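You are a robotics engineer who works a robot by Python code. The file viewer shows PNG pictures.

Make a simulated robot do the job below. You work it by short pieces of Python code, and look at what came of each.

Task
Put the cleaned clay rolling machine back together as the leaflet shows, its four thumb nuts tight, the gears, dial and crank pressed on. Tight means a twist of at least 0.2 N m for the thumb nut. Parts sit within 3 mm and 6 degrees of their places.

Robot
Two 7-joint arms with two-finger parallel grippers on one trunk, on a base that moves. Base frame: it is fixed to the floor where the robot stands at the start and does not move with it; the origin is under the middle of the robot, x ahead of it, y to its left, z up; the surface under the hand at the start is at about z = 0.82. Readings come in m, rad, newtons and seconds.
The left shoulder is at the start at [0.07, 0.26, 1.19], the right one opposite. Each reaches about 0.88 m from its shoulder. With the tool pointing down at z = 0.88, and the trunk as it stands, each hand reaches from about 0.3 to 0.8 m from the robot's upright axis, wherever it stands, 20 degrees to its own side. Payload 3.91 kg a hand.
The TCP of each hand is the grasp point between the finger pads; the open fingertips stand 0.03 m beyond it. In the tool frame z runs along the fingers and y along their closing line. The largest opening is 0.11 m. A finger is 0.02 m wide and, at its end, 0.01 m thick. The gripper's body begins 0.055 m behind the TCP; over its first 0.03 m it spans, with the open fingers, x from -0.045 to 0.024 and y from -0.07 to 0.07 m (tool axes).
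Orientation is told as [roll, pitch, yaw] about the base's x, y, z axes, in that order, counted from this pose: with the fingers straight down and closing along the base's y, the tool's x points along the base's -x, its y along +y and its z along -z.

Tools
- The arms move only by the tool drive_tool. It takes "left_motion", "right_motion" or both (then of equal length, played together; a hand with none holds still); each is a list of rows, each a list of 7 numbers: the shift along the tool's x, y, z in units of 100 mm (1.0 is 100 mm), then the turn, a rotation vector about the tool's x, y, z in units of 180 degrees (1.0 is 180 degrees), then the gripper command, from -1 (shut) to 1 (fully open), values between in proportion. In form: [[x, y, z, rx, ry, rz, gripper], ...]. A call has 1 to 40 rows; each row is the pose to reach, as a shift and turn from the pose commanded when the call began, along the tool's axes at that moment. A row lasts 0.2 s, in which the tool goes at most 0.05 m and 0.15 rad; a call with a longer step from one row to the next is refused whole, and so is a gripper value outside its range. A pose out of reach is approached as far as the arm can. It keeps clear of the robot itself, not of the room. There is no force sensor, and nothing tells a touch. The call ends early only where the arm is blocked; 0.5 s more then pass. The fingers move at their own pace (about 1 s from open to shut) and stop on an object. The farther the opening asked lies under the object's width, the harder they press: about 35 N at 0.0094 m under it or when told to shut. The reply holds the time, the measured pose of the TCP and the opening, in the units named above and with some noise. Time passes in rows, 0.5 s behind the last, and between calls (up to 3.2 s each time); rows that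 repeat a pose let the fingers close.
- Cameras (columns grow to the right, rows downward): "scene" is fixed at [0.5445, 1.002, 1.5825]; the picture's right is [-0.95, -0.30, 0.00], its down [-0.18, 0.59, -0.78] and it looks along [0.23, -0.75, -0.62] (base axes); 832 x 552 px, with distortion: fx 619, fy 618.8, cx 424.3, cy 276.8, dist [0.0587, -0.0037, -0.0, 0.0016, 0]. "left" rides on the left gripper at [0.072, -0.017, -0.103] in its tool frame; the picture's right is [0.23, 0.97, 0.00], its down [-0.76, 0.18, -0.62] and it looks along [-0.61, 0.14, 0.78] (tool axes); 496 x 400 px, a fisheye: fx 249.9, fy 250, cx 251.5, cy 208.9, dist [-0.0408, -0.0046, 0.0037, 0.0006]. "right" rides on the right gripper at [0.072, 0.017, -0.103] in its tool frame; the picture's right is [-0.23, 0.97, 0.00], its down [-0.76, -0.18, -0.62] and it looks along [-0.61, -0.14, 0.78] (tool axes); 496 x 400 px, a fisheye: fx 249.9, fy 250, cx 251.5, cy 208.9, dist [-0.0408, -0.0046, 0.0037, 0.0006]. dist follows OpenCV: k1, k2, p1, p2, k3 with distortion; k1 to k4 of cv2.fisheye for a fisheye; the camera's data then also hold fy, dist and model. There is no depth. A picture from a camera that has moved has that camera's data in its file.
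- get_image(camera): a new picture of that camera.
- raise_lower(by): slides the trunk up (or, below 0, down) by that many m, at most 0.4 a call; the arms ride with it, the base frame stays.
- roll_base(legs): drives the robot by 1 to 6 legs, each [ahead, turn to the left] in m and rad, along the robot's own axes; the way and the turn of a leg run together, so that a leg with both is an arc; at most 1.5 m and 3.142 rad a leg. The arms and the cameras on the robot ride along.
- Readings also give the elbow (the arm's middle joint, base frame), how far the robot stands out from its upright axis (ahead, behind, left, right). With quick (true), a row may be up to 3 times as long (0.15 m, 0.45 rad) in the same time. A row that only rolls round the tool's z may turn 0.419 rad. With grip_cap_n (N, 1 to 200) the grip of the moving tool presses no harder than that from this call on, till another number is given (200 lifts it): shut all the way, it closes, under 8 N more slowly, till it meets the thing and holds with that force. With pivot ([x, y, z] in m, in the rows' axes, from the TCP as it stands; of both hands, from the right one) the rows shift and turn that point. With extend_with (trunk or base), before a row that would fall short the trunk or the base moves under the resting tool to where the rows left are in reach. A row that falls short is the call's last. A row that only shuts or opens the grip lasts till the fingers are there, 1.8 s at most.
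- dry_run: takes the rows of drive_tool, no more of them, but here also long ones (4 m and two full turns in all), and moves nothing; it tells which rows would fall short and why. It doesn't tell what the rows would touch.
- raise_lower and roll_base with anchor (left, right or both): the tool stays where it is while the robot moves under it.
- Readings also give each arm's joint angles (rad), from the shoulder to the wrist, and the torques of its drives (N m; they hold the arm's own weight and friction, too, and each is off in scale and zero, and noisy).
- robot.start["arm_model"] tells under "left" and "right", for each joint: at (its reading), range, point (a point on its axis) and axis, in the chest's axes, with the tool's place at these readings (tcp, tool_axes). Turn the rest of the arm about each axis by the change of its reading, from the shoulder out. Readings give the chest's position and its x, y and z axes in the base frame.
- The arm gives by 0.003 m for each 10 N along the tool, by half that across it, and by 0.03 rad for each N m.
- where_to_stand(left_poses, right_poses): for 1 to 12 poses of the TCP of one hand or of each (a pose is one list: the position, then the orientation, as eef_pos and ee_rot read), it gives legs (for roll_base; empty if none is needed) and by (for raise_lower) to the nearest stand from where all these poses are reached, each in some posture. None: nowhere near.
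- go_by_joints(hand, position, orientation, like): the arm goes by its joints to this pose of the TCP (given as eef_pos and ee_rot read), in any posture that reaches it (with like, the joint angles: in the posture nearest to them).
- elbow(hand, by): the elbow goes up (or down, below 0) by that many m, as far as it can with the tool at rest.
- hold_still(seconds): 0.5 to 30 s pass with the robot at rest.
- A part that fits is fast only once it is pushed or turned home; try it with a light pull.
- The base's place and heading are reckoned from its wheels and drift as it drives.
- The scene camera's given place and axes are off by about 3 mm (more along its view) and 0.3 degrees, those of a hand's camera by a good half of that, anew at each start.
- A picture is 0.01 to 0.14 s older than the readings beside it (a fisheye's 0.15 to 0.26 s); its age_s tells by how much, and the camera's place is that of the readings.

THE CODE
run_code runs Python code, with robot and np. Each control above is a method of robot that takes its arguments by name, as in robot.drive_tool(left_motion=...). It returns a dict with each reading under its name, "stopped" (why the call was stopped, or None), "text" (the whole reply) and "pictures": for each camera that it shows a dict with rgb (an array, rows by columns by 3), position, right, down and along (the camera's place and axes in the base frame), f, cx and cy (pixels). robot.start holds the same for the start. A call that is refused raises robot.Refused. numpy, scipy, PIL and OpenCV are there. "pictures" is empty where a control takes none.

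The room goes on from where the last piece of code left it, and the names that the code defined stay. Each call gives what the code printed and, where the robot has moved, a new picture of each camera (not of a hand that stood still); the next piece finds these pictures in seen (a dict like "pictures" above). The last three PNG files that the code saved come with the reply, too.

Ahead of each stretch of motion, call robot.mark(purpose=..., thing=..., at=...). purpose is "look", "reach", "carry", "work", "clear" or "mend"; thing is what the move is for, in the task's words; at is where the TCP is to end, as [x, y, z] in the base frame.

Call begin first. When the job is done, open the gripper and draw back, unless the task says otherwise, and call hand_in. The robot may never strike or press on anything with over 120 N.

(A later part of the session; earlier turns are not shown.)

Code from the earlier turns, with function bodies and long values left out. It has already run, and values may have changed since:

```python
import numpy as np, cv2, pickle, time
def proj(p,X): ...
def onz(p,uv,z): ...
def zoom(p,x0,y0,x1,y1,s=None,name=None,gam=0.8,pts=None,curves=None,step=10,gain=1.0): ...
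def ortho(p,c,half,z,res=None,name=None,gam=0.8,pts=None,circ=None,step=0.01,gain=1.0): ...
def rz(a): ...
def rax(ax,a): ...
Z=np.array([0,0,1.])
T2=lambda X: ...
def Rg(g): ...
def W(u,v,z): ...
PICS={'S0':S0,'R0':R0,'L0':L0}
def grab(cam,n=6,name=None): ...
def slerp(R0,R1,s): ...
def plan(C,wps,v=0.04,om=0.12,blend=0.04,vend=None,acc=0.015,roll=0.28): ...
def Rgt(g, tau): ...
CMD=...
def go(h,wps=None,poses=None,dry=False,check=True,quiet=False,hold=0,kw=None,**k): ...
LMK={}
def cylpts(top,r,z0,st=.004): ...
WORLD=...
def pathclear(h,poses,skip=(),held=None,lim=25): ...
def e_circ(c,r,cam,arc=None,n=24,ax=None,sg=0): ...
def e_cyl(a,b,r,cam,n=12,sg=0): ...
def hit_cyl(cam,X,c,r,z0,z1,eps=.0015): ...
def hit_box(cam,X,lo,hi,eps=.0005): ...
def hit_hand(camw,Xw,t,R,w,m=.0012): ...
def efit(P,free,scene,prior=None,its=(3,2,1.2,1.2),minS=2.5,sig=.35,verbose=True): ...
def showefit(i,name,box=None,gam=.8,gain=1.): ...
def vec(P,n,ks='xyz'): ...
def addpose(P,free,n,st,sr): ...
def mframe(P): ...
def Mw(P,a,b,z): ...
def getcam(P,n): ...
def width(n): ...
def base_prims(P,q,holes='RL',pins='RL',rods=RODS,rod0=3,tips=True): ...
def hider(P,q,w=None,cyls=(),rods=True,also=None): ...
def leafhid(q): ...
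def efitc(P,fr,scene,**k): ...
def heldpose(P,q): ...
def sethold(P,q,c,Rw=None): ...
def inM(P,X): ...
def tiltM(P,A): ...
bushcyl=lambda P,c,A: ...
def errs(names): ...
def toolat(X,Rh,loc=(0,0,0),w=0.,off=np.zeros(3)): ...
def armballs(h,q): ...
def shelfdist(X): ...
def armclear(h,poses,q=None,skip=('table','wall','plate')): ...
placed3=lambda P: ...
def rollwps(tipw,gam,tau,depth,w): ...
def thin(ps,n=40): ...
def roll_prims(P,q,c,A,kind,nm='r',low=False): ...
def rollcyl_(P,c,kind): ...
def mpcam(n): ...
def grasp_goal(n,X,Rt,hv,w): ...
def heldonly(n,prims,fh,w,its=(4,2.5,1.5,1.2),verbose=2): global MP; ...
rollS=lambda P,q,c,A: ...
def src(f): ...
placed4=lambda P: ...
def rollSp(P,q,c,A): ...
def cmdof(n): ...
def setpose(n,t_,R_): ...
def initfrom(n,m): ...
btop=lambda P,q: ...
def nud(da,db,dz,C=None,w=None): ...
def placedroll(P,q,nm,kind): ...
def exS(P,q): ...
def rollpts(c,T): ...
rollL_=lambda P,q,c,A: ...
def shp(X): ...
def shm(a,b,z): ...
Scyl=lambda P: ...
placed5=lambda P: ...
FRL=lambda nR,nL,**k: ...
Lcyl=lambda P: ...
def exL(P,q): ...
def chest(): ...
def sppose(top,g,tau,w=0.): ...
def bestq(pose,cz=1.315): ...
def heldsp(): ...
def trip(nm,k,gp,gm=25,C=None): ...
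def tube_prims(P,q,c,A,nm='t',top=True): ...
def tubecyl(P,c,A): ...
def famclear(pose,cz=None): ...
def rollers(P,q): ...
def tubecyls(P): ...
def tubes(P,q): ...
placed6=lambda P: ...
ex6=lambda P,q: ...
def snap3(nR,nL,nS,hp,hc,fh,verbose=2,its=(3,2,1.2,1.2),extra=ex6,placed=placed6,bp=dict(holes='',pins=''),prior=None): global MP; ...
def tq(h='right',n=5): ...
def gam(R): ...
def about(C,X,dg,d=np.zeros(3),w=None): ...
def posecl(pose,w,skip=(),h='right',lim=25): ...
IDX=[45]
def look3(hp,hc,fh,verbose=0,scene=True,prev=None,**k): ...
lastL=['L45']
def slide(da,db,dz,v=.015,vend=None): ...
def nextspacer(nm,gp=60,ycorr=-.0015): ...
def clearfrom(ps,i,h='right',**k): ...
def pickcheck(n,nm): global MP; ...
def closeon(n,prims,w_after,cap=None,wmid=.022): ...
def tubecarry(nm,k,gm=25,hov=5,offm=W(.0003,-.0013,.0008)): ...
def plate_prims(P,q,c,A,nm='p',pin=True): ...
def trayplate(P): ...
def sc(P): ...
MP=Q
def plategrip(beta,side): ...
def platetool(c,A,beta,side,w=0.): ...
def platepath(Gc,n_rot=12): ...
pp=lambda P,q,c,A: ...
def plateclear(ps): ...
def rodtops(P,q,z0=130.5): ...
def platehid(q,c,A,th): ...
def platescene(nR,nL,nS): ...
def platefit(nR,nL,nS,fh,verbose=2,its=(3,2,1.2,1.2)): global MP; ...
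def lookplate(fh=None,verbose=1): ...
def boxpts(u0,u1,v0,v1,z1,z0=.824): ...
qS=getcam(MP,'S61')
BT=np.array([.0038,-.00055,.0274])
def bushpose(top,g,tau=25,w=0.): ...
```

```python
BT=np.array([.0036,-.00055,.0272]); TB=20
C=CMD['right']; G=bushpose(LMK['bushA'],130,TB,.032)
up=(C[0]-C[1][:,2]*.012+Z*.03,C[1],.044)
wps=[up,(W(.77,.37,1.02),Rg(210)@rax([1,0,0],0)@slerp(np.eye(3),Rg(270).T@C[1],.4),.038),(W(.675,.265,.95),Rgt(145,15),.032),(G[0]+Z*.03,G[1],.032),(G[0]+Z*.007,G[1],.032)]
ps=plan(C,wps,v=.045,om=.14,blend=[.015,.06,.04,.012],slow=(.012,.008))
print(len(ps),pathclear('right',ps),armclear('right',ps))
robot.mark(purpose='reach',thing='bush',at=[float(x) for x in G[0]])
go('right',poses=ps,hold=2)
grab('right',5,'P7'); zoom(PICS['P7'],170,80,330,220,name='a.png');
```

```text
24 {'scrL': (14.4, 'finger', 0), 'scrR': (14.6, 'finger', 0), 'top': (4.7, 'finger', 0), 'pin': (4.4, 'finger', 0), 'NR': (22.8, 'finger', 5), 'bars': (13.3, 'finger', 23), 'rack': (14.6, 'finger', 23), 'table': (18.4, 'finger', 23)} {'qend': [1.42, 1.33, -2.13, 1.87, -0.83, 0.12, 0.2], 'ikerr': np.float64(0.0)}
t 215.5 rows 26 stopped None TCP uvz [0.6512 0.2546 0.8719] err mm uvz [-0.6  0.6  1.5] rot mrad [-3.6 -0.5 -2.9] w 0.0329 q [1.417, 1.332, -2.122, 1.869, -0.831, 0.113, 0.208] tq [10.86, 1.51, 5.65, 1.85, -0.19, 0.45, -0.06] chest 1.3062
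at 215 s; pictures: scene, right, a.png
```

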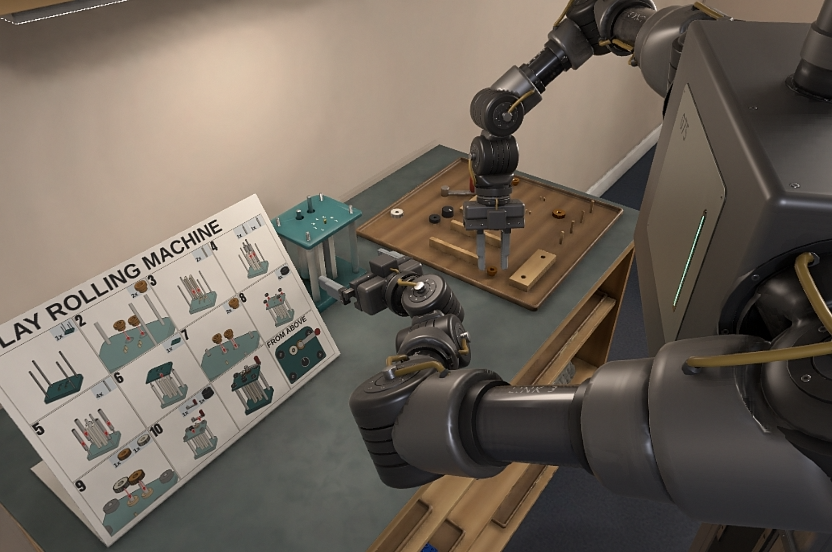

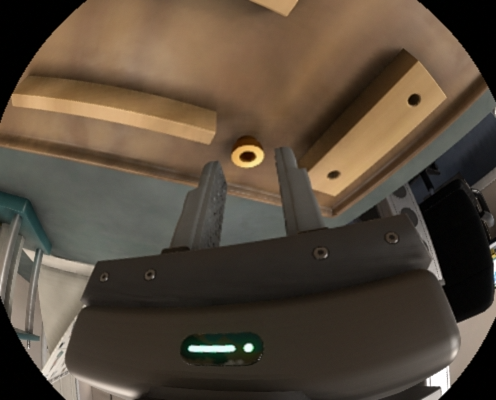

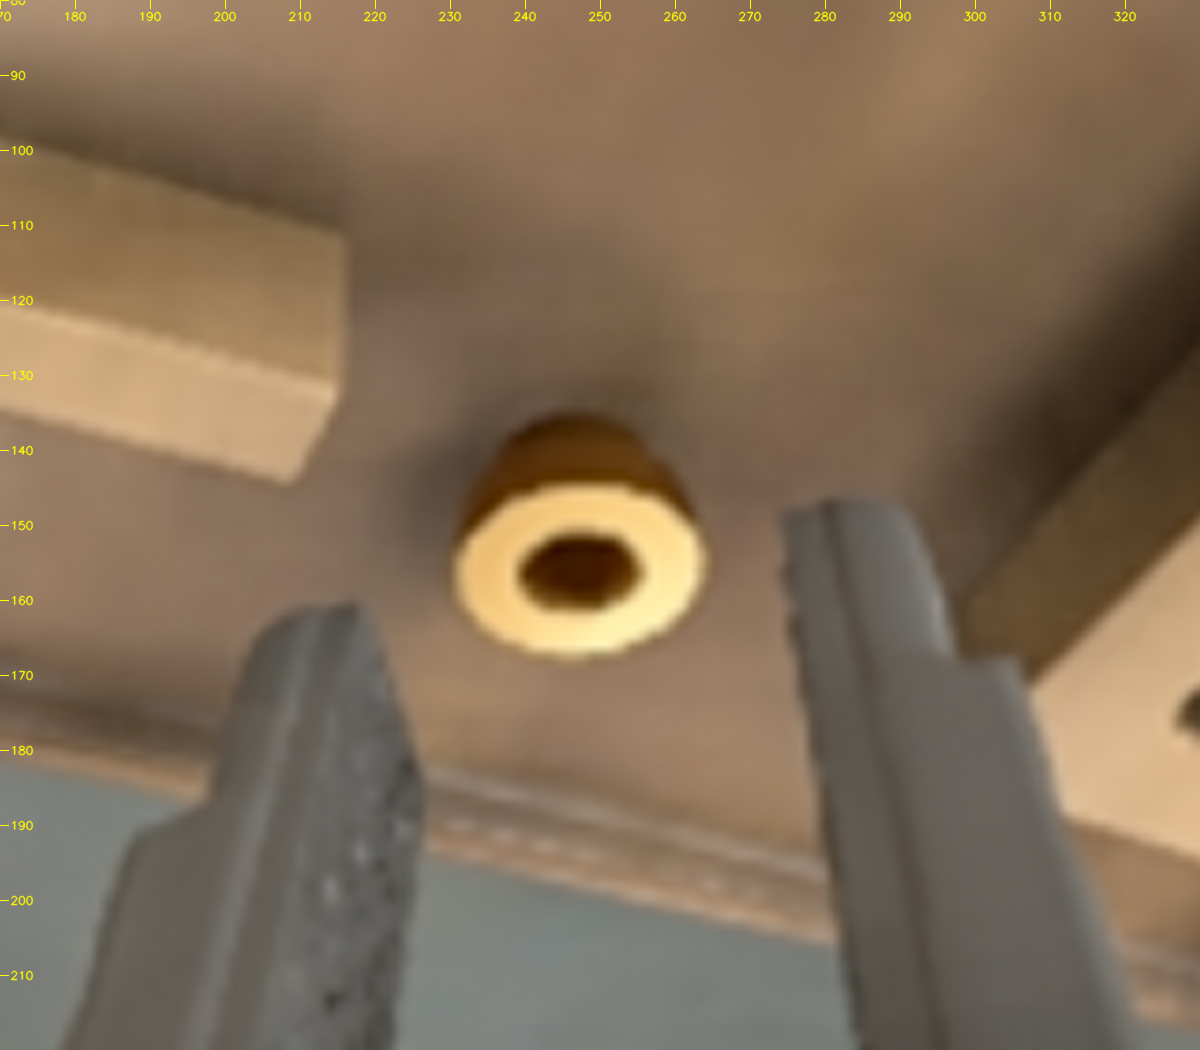

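```python
def bush2(P,q,c,A,nm='b'):
    cam=q['position']; z=A[:,2]*1e-3; h=(cam-c)@A[:,2]; pr={}
    if h>.02:
        pr[nm+'top']=e_circ(c,P['bfr']*1e-3-.0001,cam,None if q['cam']=='right' else [-80,80],36,A)
        pr[nm+'bot']=e_circ(c-z*(P['bh']-.3),P['bbr']*1e-3-.0002,cam,[135,225],24,A)
    else:
        pr[nm+'side']=e_cyl(c-z*(P['bft']+2),c-z*(P['bh']-1.5),P['bbr']*1e-3,cam,4); pr[nm+'bot']=e_circ(c-z*P['bh'],P['bbr']*1e-3-.0005,cam,[-60,60],24,A)
    return pr
def partfit(n,X,prims,zsd=.6,its=(4,3,2,1.2,1.2),extra={},Rw=None,verbose=2):
    """part standing level at about X (world); fit u,v freely and z loosely; sets the held pose"""
    global MP
    q=mpcam(n); MP.update(Xx=0.,Xy=0.,Xz=0.,Xyaw=0.); Rw=np.eye(3) if Rw is None else Rw
    def sc(P):
        return [(q,prims(P,q,X+vec(P,'X'),rz(P['Xyaw']*1e-3)@Rw),lambda nm,Y:hit_hand(q['position'],Y,*q['T'],width(n),.0006))]
    MP=efit(MP,{'Xx':4,'Xy':4,'Xz':zsd,**extra},sc,its=its,verbose=verbose); c=X+vec(MP,'X'); sethold(MP,q,c,rz(MP['Xyaw']*1e-3)@Rw); print(T2(c),vec(MP,'h_')*1e3); return c
c=partfit('P7',LMK['bushA'],bush2,zsd=.8); showefit(0,'a.png',(215,120,280,180));
```

```text
Xx=0.32(0.17) Xy=1.51(0.62) Xz=1.20(0.61)
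   btop:36/-0.21/0.21 bbot:6/-0.91/0.91
[0.6483 0.2604 0.8378] [ 5.4755 -0.4303 34.0025]
at 215 s; pictures: a.png
```

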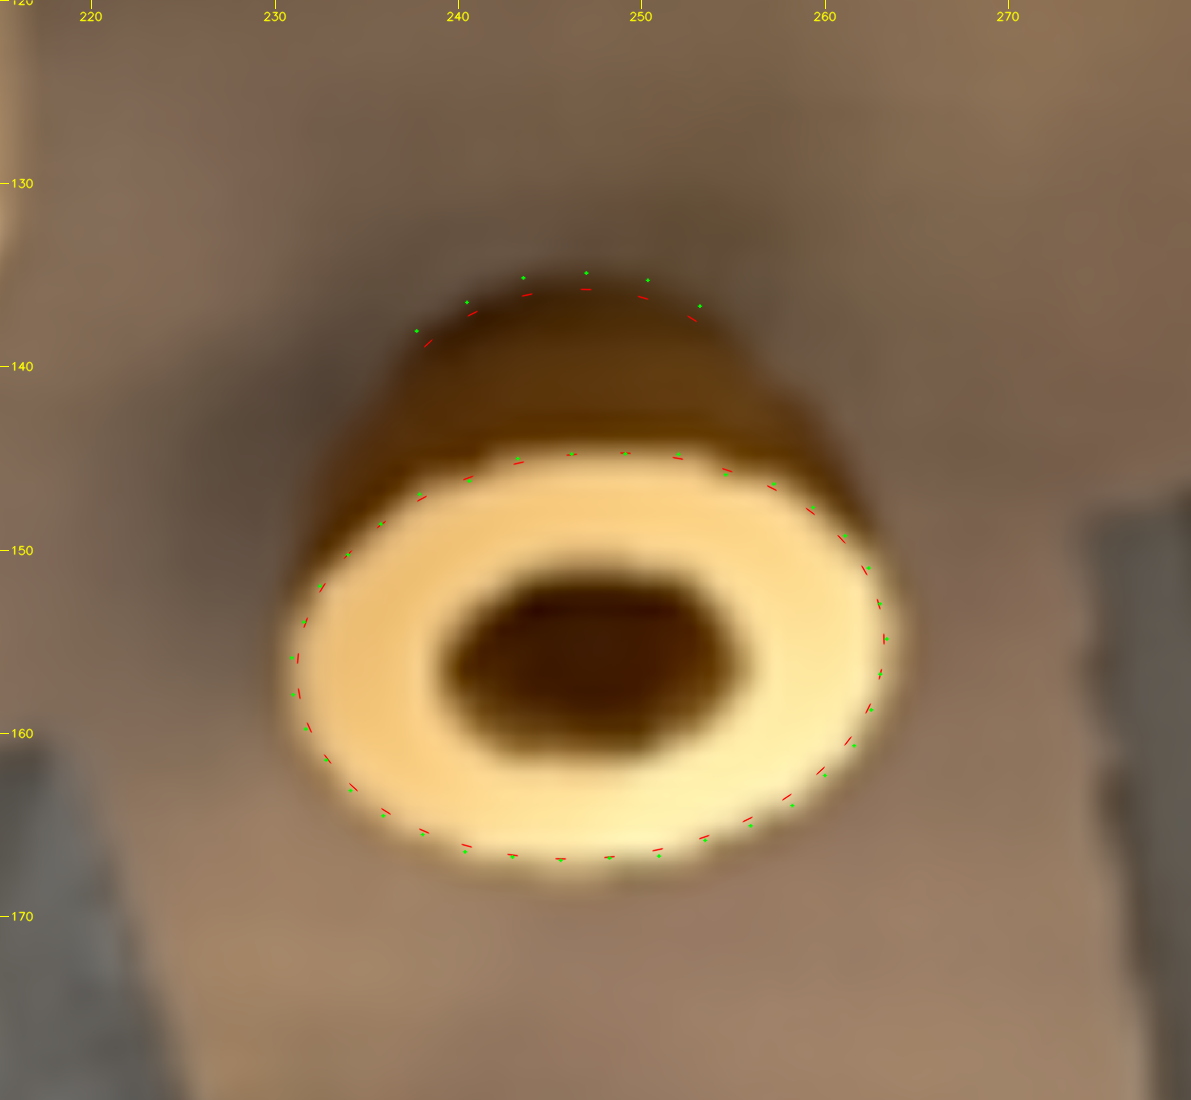

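```python
X=LMK['bushA'].copy(); X[2]=.8370
c=partfit('P7',X,bush2,zsd=.1)
def graspmove(n,hv,wmid,cap,wclose=0.):
    q=getcam(MP,n); t_,R_=q['T']; d=R_@(vec(MP,'h_')-hv); C=CMD['right']; print('move',np.round(T2(d)*1e3,1))
    dl=np.array([d[0],d[1],d[2]*.5])
    go('right',poses=[(C[0]+dl,C[1],(C[2]+wmid)/2),(C[0]+d,C[1],wmid),(C[0]+d,C[1],wclose)],hold=1,kw=dict(grip_cap_n=cap))
    grab('right',5,n+'c'); initfrom(n+'c',n); MP.update(h_x=hv[0]*1e3,h_y=hv[1]*1e3,h_z=hv[2]*1e3)
graspmove('P7',BT,.027,14)
c,A=heldonly('P7c',bush2,{'h_x':.7,'h_y':.3,'h_z':.4,'h_rx':5,'h_ry':10},.02); showefit(0,'a.png',(205,120,295,200));
```

```text
Xx=0.15(0.14) Xy=2.31(0.18) Xz=0.02(0.10)
   btop:36/-0.30/0.30 bbot:6/-1.01/1.01
[0.6478 0.2611 0.837 ] [ 4.9995 -0.5627 35.0509]
move [-0.9  1.  -7.9]
t 217.7 rows 4 stopped None TCP uvz [0.6508 0.2549 0.8633] err mm uvz [-0.1 -0.1  0.7] rot mrad [-2.5  2.8  1.8] w 0.0191 q [1.391, 1.319, -2.124, 1.855, -0.806, 0.11, 0.204] tq [10.92, 2.48, 5.29, 1.56, -0.16, 0.34, -0.06] chest 1.3062
h_x=3.12(0.21) h_y=-0.64(0.16) h_z=26.95(0.38) h_rx=1.49(4.86) h_ry=1.64(9.47)
   btop:27/-0.22/0.23 bbot:4/-1.03/1.03
[0.6477 0.2615 0.8374] [ 2.0481 -0.8597]
at 218 s; pictures: scene, right, a.png
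```

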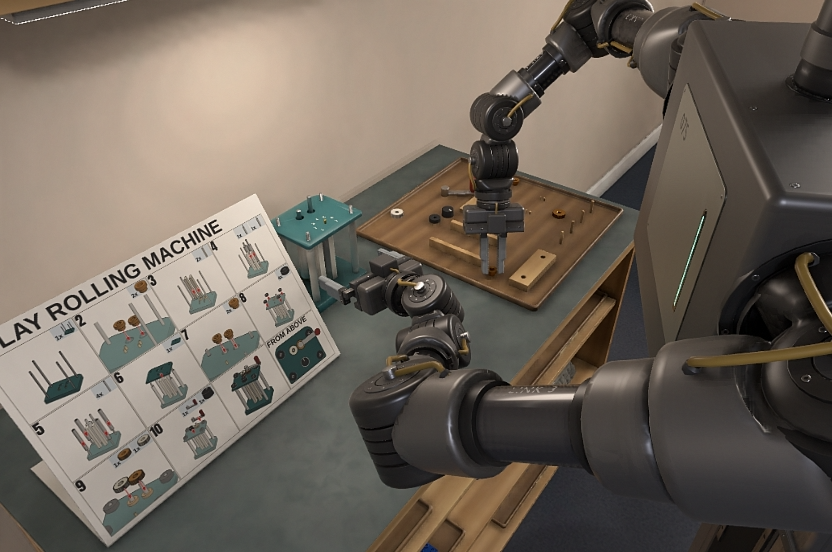

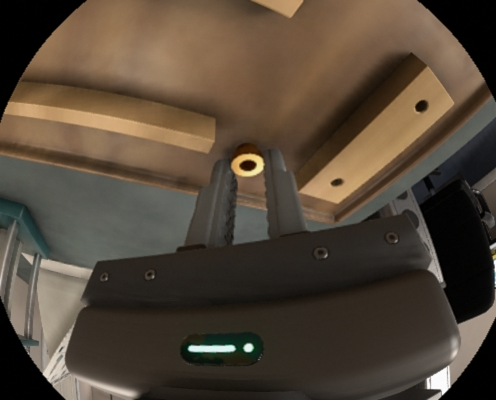

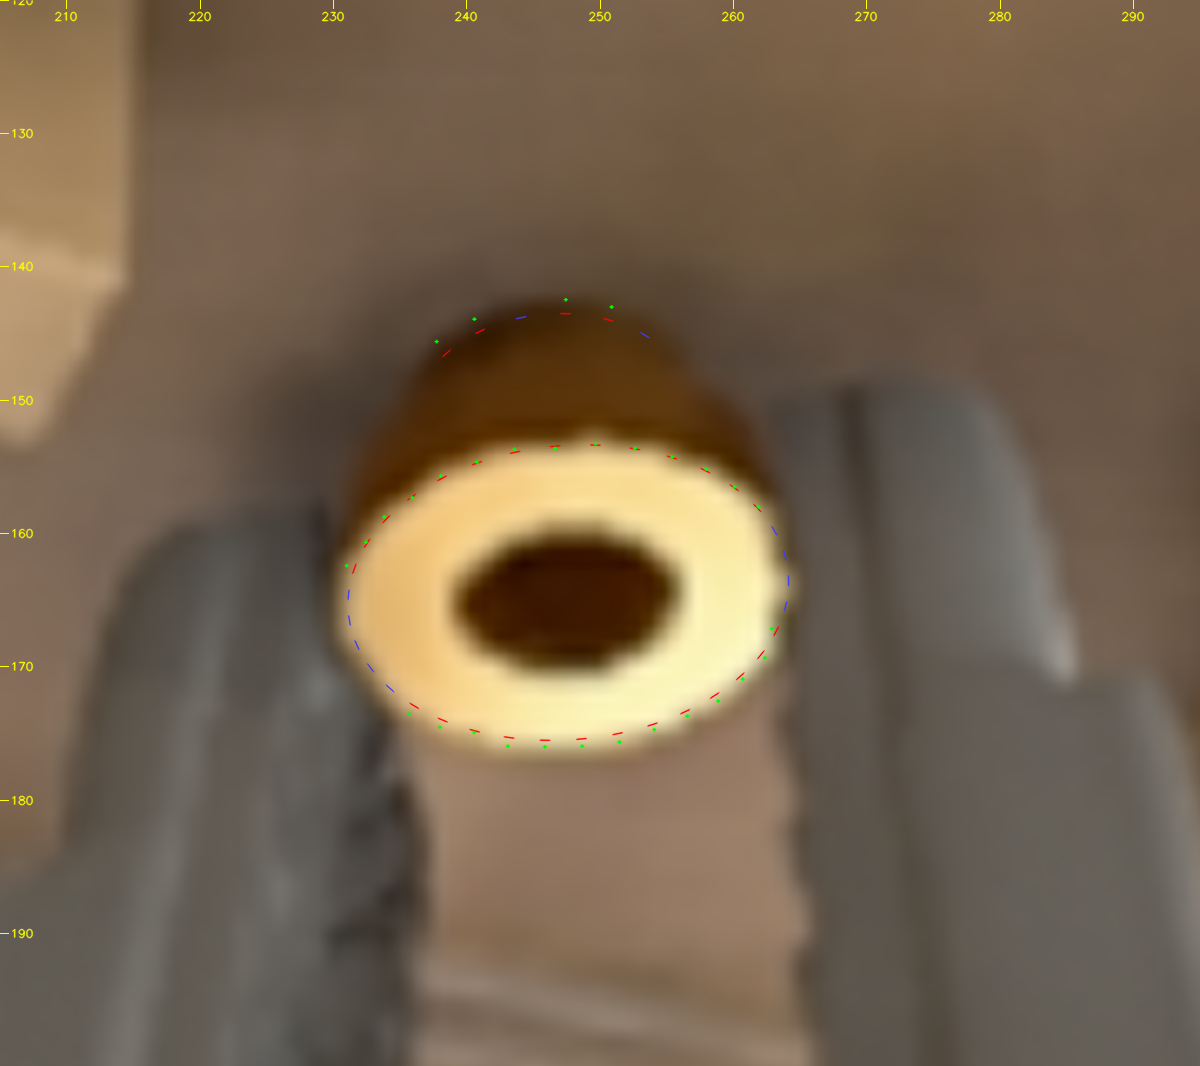

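```python
MP.update(Ta=.2,Tb=-.2,Tz=135.6,Tyaw=-2.,Pth=7.5)
def topplate(P): return Mw(P,P['Ta'],P['Tb'],P['Tz']), rz(P['Tyaw']*1e-3)@mframe(P)[1]
PARTS={}   # name -> (prims(P,q), cylinders(P))
def shaft_prims(P,q,nm,kind,z0=138.):
    c,A=placedroll(P,q,nm,kind); cam=q['position']; z=A[:,2]*1e-3; T=P['rT'+kind]; rs=P['rs']*1e-3; pr={}; s0=z0-P[nm+'z']
    if T-2-s0>2: pr[kind+'shaft']=e_cyl(c+z*s0,c+z*(T-2),rs,cam,7)
    if (cam-c)@A[:,2]*1e3>T+10: pr[kind+'tip']=e_circ(c+z*(T-.6),rs-.0002,cam,[-70,70],20,A)
    return pr
HIDE=set(); Z0={'S':138.,'L':138.}
def topscene(nR,nL,nS,hp,hc):
    def sc(P):
        qR=getcam(P,nR); c,A=heldpose(P,qR); wR=width(nR); out=[]; cP,AP=topplate(P)
        for n in (nR,nL,nS):
            if n is None: continue
            q=dict(getcam(P,n))
            if n==nS: q['cx']=q['cx']+P['sdx']; q['cy']=q['cy']+P['sdy']
            pr={k:v for k,v in base_prims(P,q,holes='',pins='',rod0=200).items() if k[:3]=='tip' or (k[0]=='e' and n!=nS)}
            pr.update({k:v for k,v in tubes(P,q).items() if k[3:]!='top'}); pr.update(rodtops(P,q,137.5))
            pr.update(shaft_prims(P,q,'SS','S',Z0['S'])); pr.update(shaft_prims(P,q,'LL','L',Z0['L']))
            pl={k:v for k,v in plate_prims(P,q,cP,AP,pin=n==nR).items() if k[:2]!='ph' and not (k[:2]=='pH' and n!=nR)}
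            if n==nL: pl={k:v[:3]+(0,) for k,v in pl.items() if k in('peN','peL')}
            pr.update(pl); cy=placed6(P)
            for k,(pf,cf) in PARTS.items():
                x=pf(P,q); pr.update(x); cy+=[(''.join(x),)+z for z in cf(P)]
            h_=hp(P,q,c,A) if hp else {}; pr.update(h_); cy+=[(''.join(h_),)+z for z in (hc(P,c,A) if hc else [])]
            pr={k:v for k,v in pr.items() if k not in HIDE}
            cl=AP.T@(q['position']-cP)
            def also(nm,X,q=q,n=n,cl=cl):
                h=np.zeros(len(X),bool) if nm[0]=='p' else hit_box(cl,(X-cP)@AP,(-.0545,-.0715,-.0083),(.062,.0715,.0003))
                if n!=nR: h=h|hit_hand(q['position'],X,*qR['T'],wR,.002)
                if n==nS: h=h|leafhid(q)(nm,X)|(proj(q,X)[:,1]>272)|hit_cyl(q['position'],X,qR['position'],.025,qR['position'][2]-.018,qR['position'][2]+.03)
                return h
            out.append((q,pr,hider(P,q,wR if n==nR else (.11 if n==nL else None),cy,also=also)))
        return out
    return sc
def looktop(hp,hc,fh,verbose=1,its=(3,2,1.2,1.2),prev=None,left=True,new=True):
    global MP
    if new:
        i=IDX[0]; IDX[0]=i+1; j=i+1
        grab('right',5,'R%d'%j); grab('scene',8,'S%d'%j)
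        if prev=='none': mpcam('R%d'%j)
        else: initfrom('R%d'%j,prev or 'R%d'%i)
        if left: grab('left',4,'L%d'%j); initfrom('L%d'%j,lastL[0]); lastL[0]='L%d'%j
    j=IDX[0]; nR,nL,nS='R%d'%j,'L%d'%j if left else None,'S%d'%j
    fr=dict(fh); addpose(MP,fr,nR,.8,1.8); fr.update(sdx=1,sdy=1)
    if left: addpose(MP,fr,nL,1,1.8)
    MP=efitc(MP,fr,topscene(nR,nL,nS,hp,hc),verbose=verbose,its=its); c,A=heldpose(MP,getcam(MP,nR))
    if hp: print('held at',np.round(inM(MP,c),2),'tilt',np.round(tiltM(MP,A),1))
    errs([nR]); return c,A
def carryto(a,b,z,gm,via,offm=W(.0012,-.001,0),lift=.05,loc=(0,0,0),v=.045,Rh=None,held=None):
    C=CMD['right']; Rh=rz(np.radians(gm-gam(C[1]))) if Rh is None else Rh
    H=toolat(Mw(MP,a,b,z),Rh,loc,C[2],offm); AM=mframe(MP)[1]
    wps=[(C[0]+Z*lift,C[1],C[2])]+[(H[0]+AM@np.array(d)*1e-3,slerp(C[1],H[1],s),C[2]) for d,s in via]+[H]
    ps=plan(C,wps,v=v,om=.14,blend=[.02]+[.06]*(len(via)-1)+[.012],slow=(.015,.01))
    print(len(ps),pathclear('right',ps,held=held),armclear('right',ps)); return ps
ps=carryto(25.2,14.5,169,90,[((-130,-70,5),.85),((-35,0,10),1)],held=(BT,BT+np.array([.003,0,.006]),.011))
robot.mark(purpose='carry',thing='bush',at=[float(x) for x in ps[-1][0]-Z*.027])
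go('right',poses=ps,hold=2)
FB={'h_x':.3,'h_y':.2,'h_z':.4,'h_rx':5,'h_ry':8,'Ta':.3,'Tb':.3,'Tz':.4,'Tyaw':2,'SSa':.5,'SSb':.5,'LLa':.5,'LLb':.5}
c,A=looktop(bush2,bushcyl,FB,verbose=2,prev='R39',its=(4,3,2,1.2,1.2))
showefit(0,'a.png',(170,40,380,230)); showefit(1,'b.png',(150,130,310,230)); showefit(2,'c.png',(260,165,375,270));
```

```text
14 {'table': (1.6, 'held', 0), 'bars': (13.6, 'finger', 0), 'rack': (24.4, 'finger', 0), 'top': (15.0, 'held', 13), 'pin': (15.5, 'held', 10), 'rS': (0.3, 'held', 13), 'rL': (13.3, 'held', 13)} {'shelf': (42.6, 1, 11), 'qend': [1.67, 0.65, -1.94, 1.04, -1.06, 0.44, 0.94], 'ikerr': np.float64(0.0001)}
t 221.3 rows 16 stopped None TCP uvz [0.9232 0.4837 1.0334] err mm uvz [-0.1  0.4  0.4] rot mrad [ 4.1 -0.9 -0.4] w 0.0191 q [1.669, 0.656, -1.923, 1.04, -1.075, 0.436, 0.925] tq [24.66, -1.04, 6.7, -1.09, 0.29, 0.27, 0.0] chest 1.3051
h_x=3.18(0.17) h_y=-0.66(0.15) h_z=26.80(0.31) h_rx=1.46(4.74) h_ry=0.75(7.62) Ta=0.50(0.11) Tb=-0.54(0.13) Tz=135.47(0.17) Tyaw=-1.23(1.60) SSa=25.25(0.19) SSb=14.71(0.36) LLa=24.91(0.16) LLb=-13.79(0.25) R62.x=0.54(0.11) R62.rx=0.29(1.29) R62.y=-2.17(0.12) R62.ry=-0.21(1.44) R62.z=-0.19(0.17) R62.rz=0.42(1.23) sdx=0.19(0.08) sdy=0.33(0.14) L62.x=0.83(0.30) L62.rx=0.56(1.18) L62.y=-0.94(0.19) L62.ry=0.07(1.53) L62.z=0.07(0.26) L62.rz=0.29(1.41)
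   tipNR:10/-0.19/0.19 tipNL:10/0.02/0.18 tipFR:10/-0.18/0.43 tipFL:9/-0.00/0.11 TFRbody:9/0.06/0.21 TFRbot:5/-0.04/0.26 thrNR:13/0.07/0.07 thrNL:8/1.02/1.03 thrFR:14/-0.21/0.25 thrFL:3/-0.69/0.69 Sshaft:8/0.21/0.27 Lshaft:9/-0.14/0.19 Ltip:7/-0.12/0.29 peN:18/-0.02/0.12 peF:17/-0.25/0.25 peR:7/1.02/1.02 peL:8/0.22/0.26 pHR:18/-0.35/0.41 pHL:8/-0.37/0.62 ppf:4/0.72/0.72 pps:8/0.26/0.26 ppt:4/0.08/0.08 btop:21/0.01/0.07 bbot:5/-0.98/0.98
   tipNR:2/-0.58/0.58 tipNL:3/-0.54/0.54 eN:14/-0.22/0.22 eR:7/-0.13/0.23 TNLbody:40/-0.18/0.32 TNLbot:8/-0.10/0.12 TFRbody:40/0.42/0.42 TFRbot:8/-0.04/0.19 TNRbody:39/0.40/0.51 TNRbot:9/-0.15/0.17 thrNR:8/0.25/0.25 thrNL:8/-0.02/0.26 Lshaft:2/-0.59/0.59 peN:17/-0.13/0.31 peL:18/0.06/0.09
   TFLbody:3/-0.20/0.20 TNLbody:15/-0.00/0.10 TNRbody:35/-0.03/0.27 TNRbot:5/0.02/0.25 thrNR:13/0.36/0.36 thrNL:14/-0.14/0.47 thrFR:14/0.49/0.66 thrFL:14/0.16/0.38 Sshaft:13/0.11/0.24 Lshaft:7/0.74/0.74 peN:18/0.11/0.11 peF:9/0.14/0.14 peR:15/0.28/0.28 peL:14/0.28/0.28 btop:1/1.08/1.08 bbot:3/0.49/0.49
held at [ 25.77  13.94 169.14] tilt [-0.3 -3.4]
R62 [ 1.76 -1.56  0.01] [3.8 0.5 0.8] reading [-0.1  0.4  0.4] prior [0.6 0.3 0.2]
at 221 s; pictures: scene, right, a.png, b.png, c.png
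```

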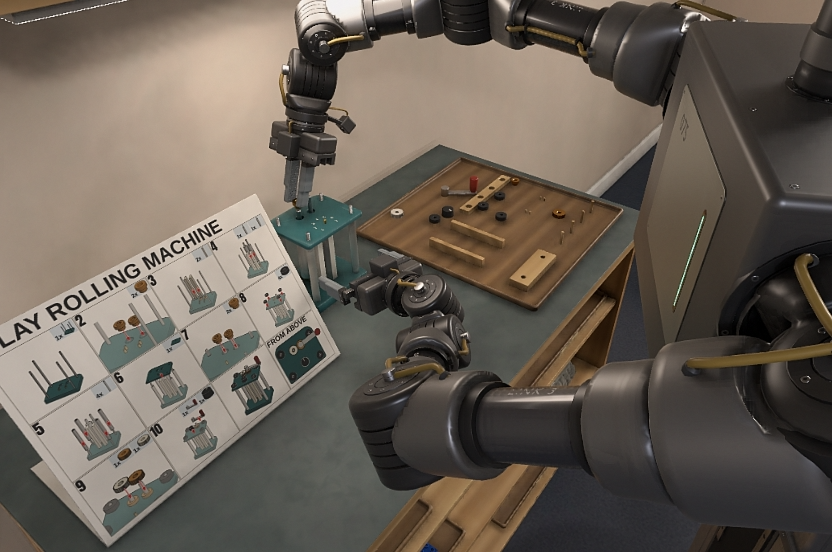

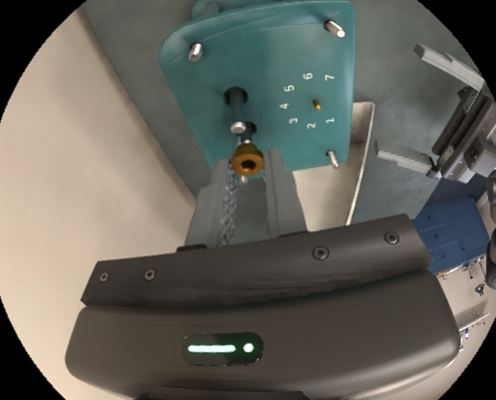

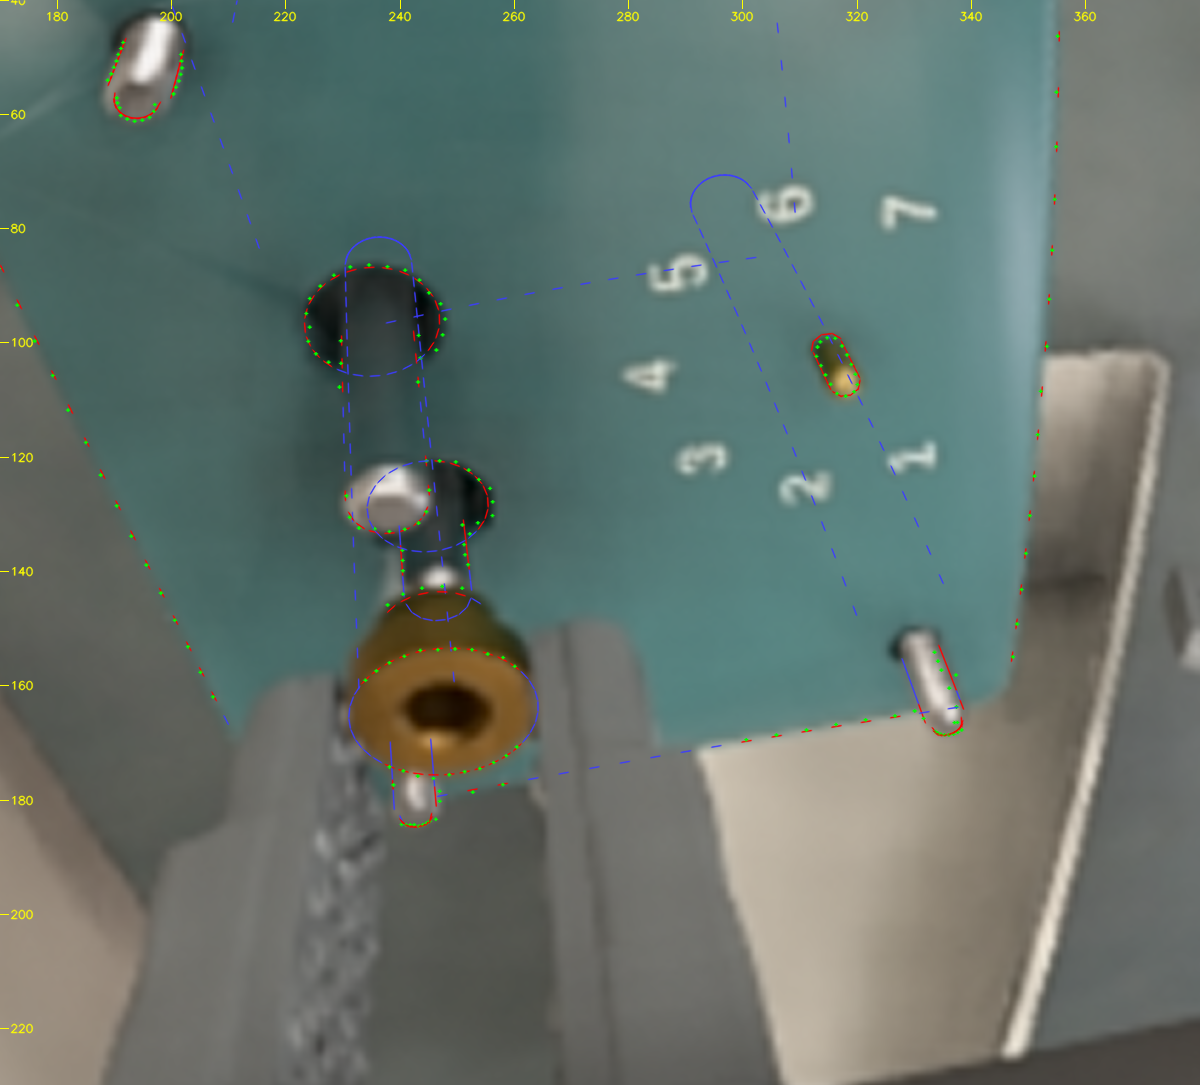

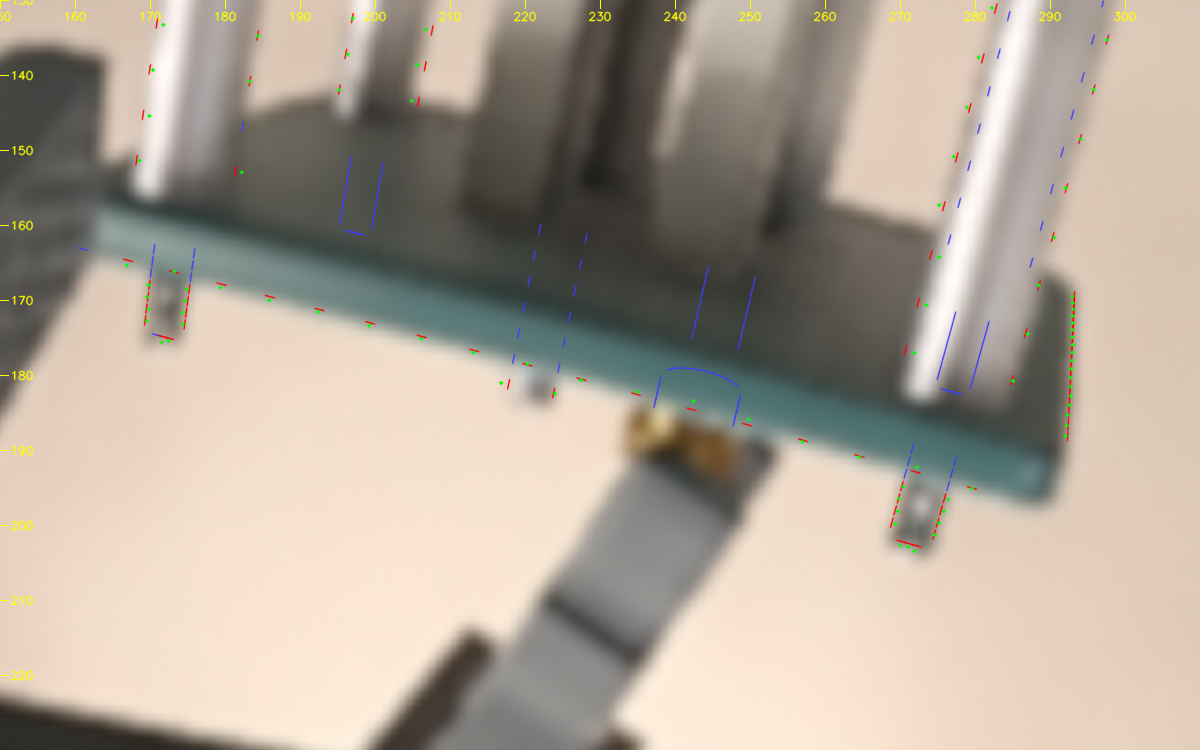

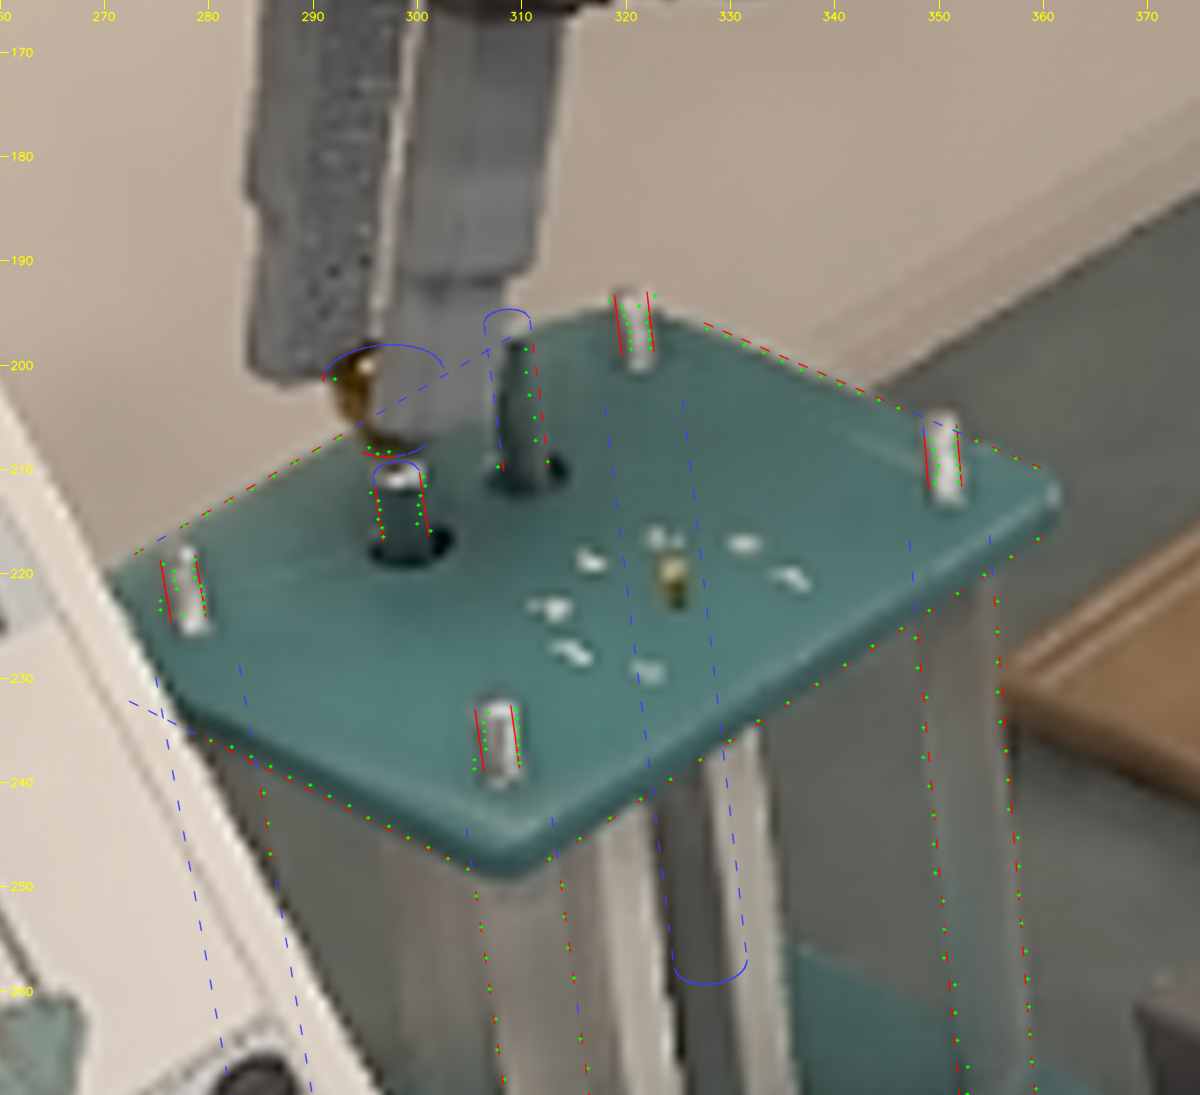

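```python
go('right',poses=[nud(-.5,.6,-1.5),nud(-.5,.6,-4),nud(-.5,.6,-7),nud(-.5,.5,-10.5),nud(-.5,0,-14.5),nud(-.5,-.4,-18)],hold=2)
FB2={'h_x':.2,'h_y':.15,'h_z':.3,'h_rx':5,'h_ry':8,'Ta':.2,'Tb':.2,'Tz':.2,'Tyaw':1.5}
HIDE={'Sshaft','Stip','pHL'}
c,A=looktop(bush2,bushcyl,FB2,verbose=1)
showefit(0,'a.png',(200,100,300,200)); showefit(2,'c.png',(270,185,340,240));
```

```text
t 223.0 rows 8 stopped None TCP uvz [0.9243 0.4842 1.015 ] err mm uvz [1.4 1.2 0. ] rot mrad [ 4.1 -0.9 -0.4] w 0.0191 q [1.635, 0.651, -1.92, 1.026, -1.051, 0.428, 0.918] tq [23.99, -0.89, 6.64, -0.93, 0.36, 0.32, -0.04] chest 1.3051
h_x=3.19(0.14) h_y=-0.66(0.12) h_z=26.81(0.23) h_rx=2.03(4.82) h_ry=0.39(7.73) Ta=0.54(0.09) Tb=-0.53(0.11) Tz=135.57(0.13) Tyaw=-1.11(1.30) R63.x=0.47(0.08) R63.rx=1.13(1.09) R63.y=-2.20(0.11) R63.ry=-0.49(1.28) R63.z=-0.13(0.14) R63.rz=1.52(1.07) sdx=0.20(0.08) sdy=0.39(0.13) L63.x=0.17(0.28) L63.rx=0.27(1.16) L63.y=-1.06(0.19) L63.ry=-0.22(1.53) L63.z=0.53(0.25) L63.rz=0.80(1.42)
held at [ 25.98  13.86 151.84] tilt [-1.4 -5.1]
R63 [ 2.47 -1.28  0.7 ] [ 5.  -0.1  1.6] reading [1.4 1.2 0. ] prior [1.3 0.6 0.8]
at 223 s; pictures: scene, right, a.png, c.png
```

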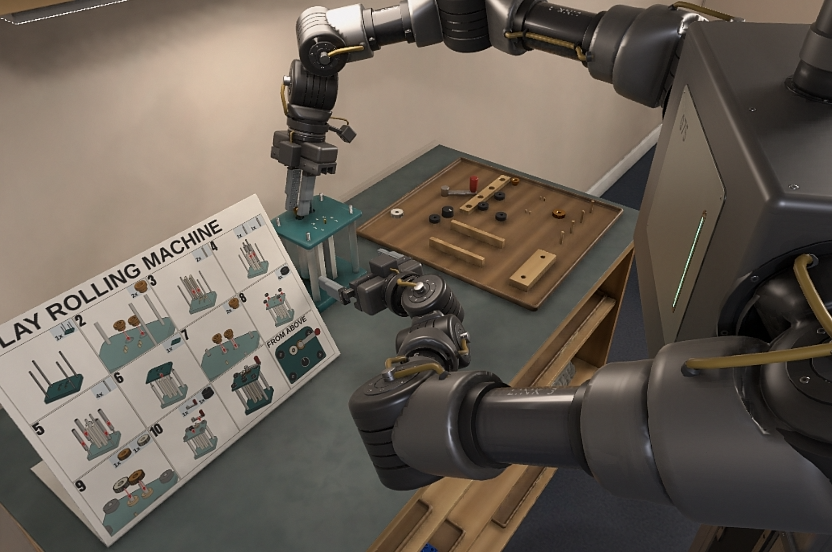

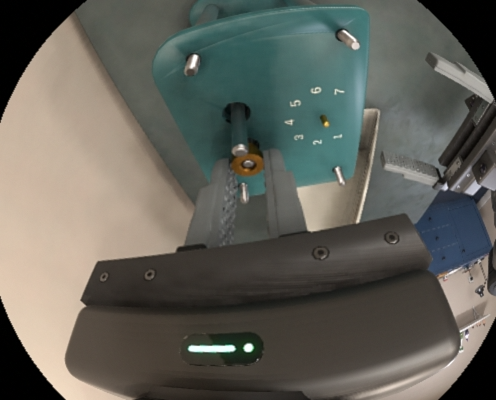

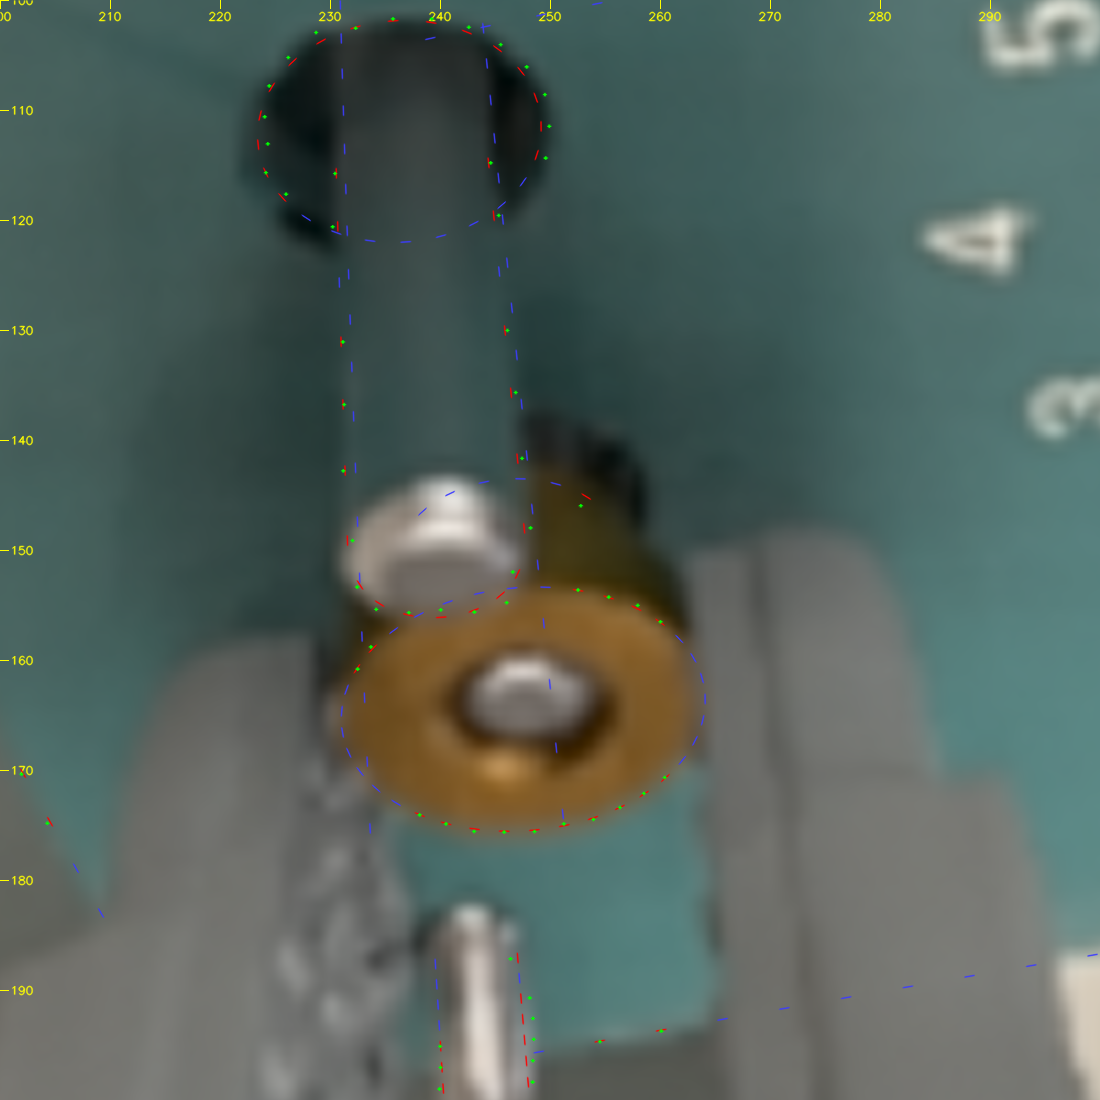

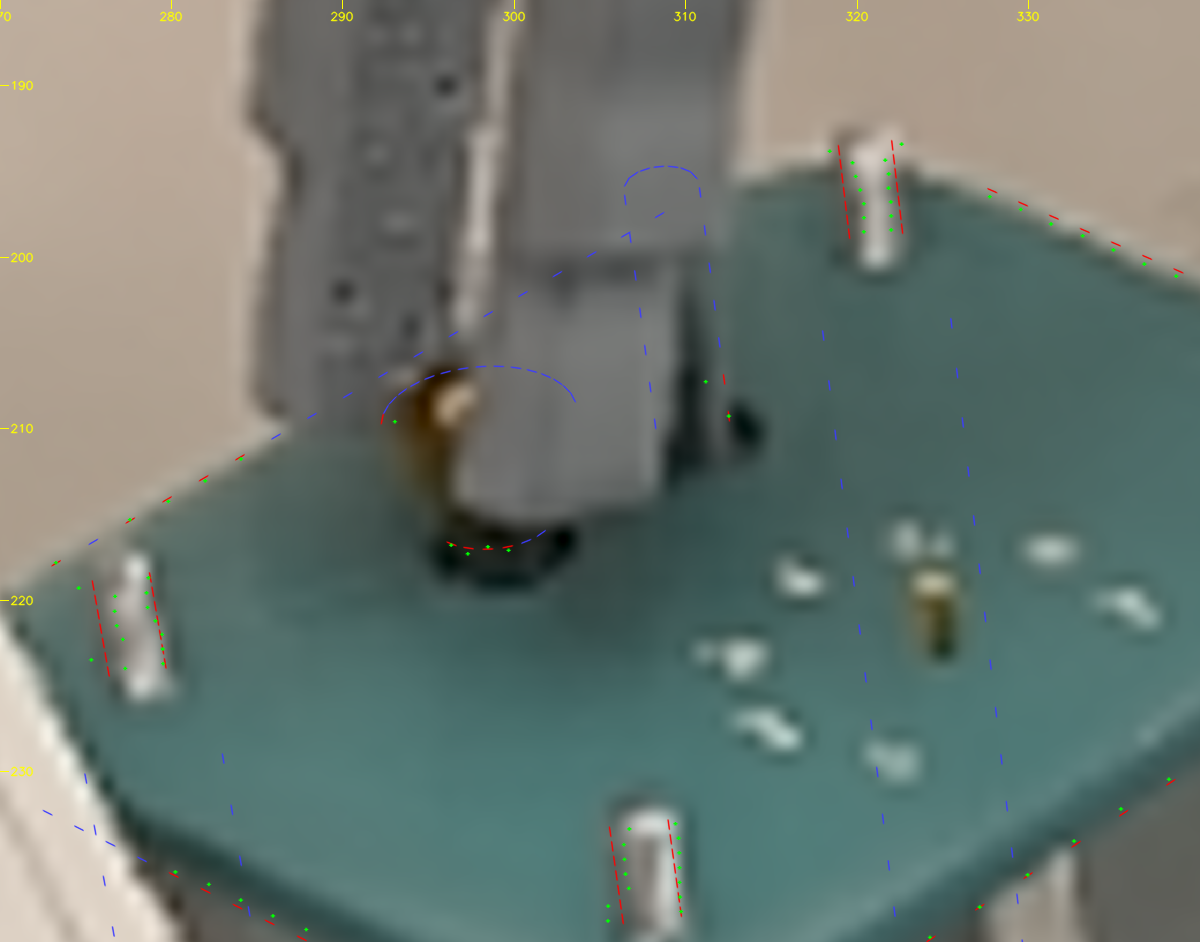

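```python
go('right',poses=[nud(-.7,-.4,-1.5),nud(-.7,-.4,-3.8),nud(-.7,-.4,-6.3),nud(-.7,-.4,-8.4),nud(-.7,-.4,-9.5)],hold=2)
c,A=looktop(bush2,bushcyl,{**FB2,'h_x':.4,'h_z':.6},verbose=1)
showefit(0,'a.png',(200,100,300,200));
```

```text
t 224.5 rows 7 stopped None TCP uvz [0.922  0.483  1.0089] err mm uvz [-0.1  0.4  3.4] rot mrad [ 9.1 -2.8  1.9] w 0.019 q [1.621, 0.656, -1.913, 1.03, -1.038, 0.421, 0.918] tq [19.05, -0.25, 3.03, -0.75, -0.89, -0.04, -0.07] chest 1.3046
h_x=2.96(0.28) h_y=-0.65(0.14) h_z=26.51(0.47) h_rx=2.24(4.99) h_ry=0.90(7.91) Ta=0.53(0.09) Tb=-0.56(0.11) Tz=135.51(0.13) Tyaw=-0.77(1.30) R64.x=0.66(0.07) R64.rx=1.35(1.13) R64.y=-2.34(0.10) R64.ry=0.12(1.29) R64.z=1.29(0.13) R64.rz=-0.26(1.05) sdx=0.25(0.09) sdy=0.34(0.14) L64.x=0.23(0.30) L64.rx=0.30(1.18) L64.y=-0.87(0.20) L64.ry=-0.10(1.51) L64.z=0.58(0.26) L64.rz=0.52(1.43)
held at [ 23.95  14.11 146.73] tilt [ -3.1 -10. ]
R64 [ 1.1  -0.83  4.71] [ 9.5 -2.3  1.7] reading [-0.1  0.4  3.4] prior [-0.3  1.2  3.4]
at 225 s; pictures: scene, right, a.png
```

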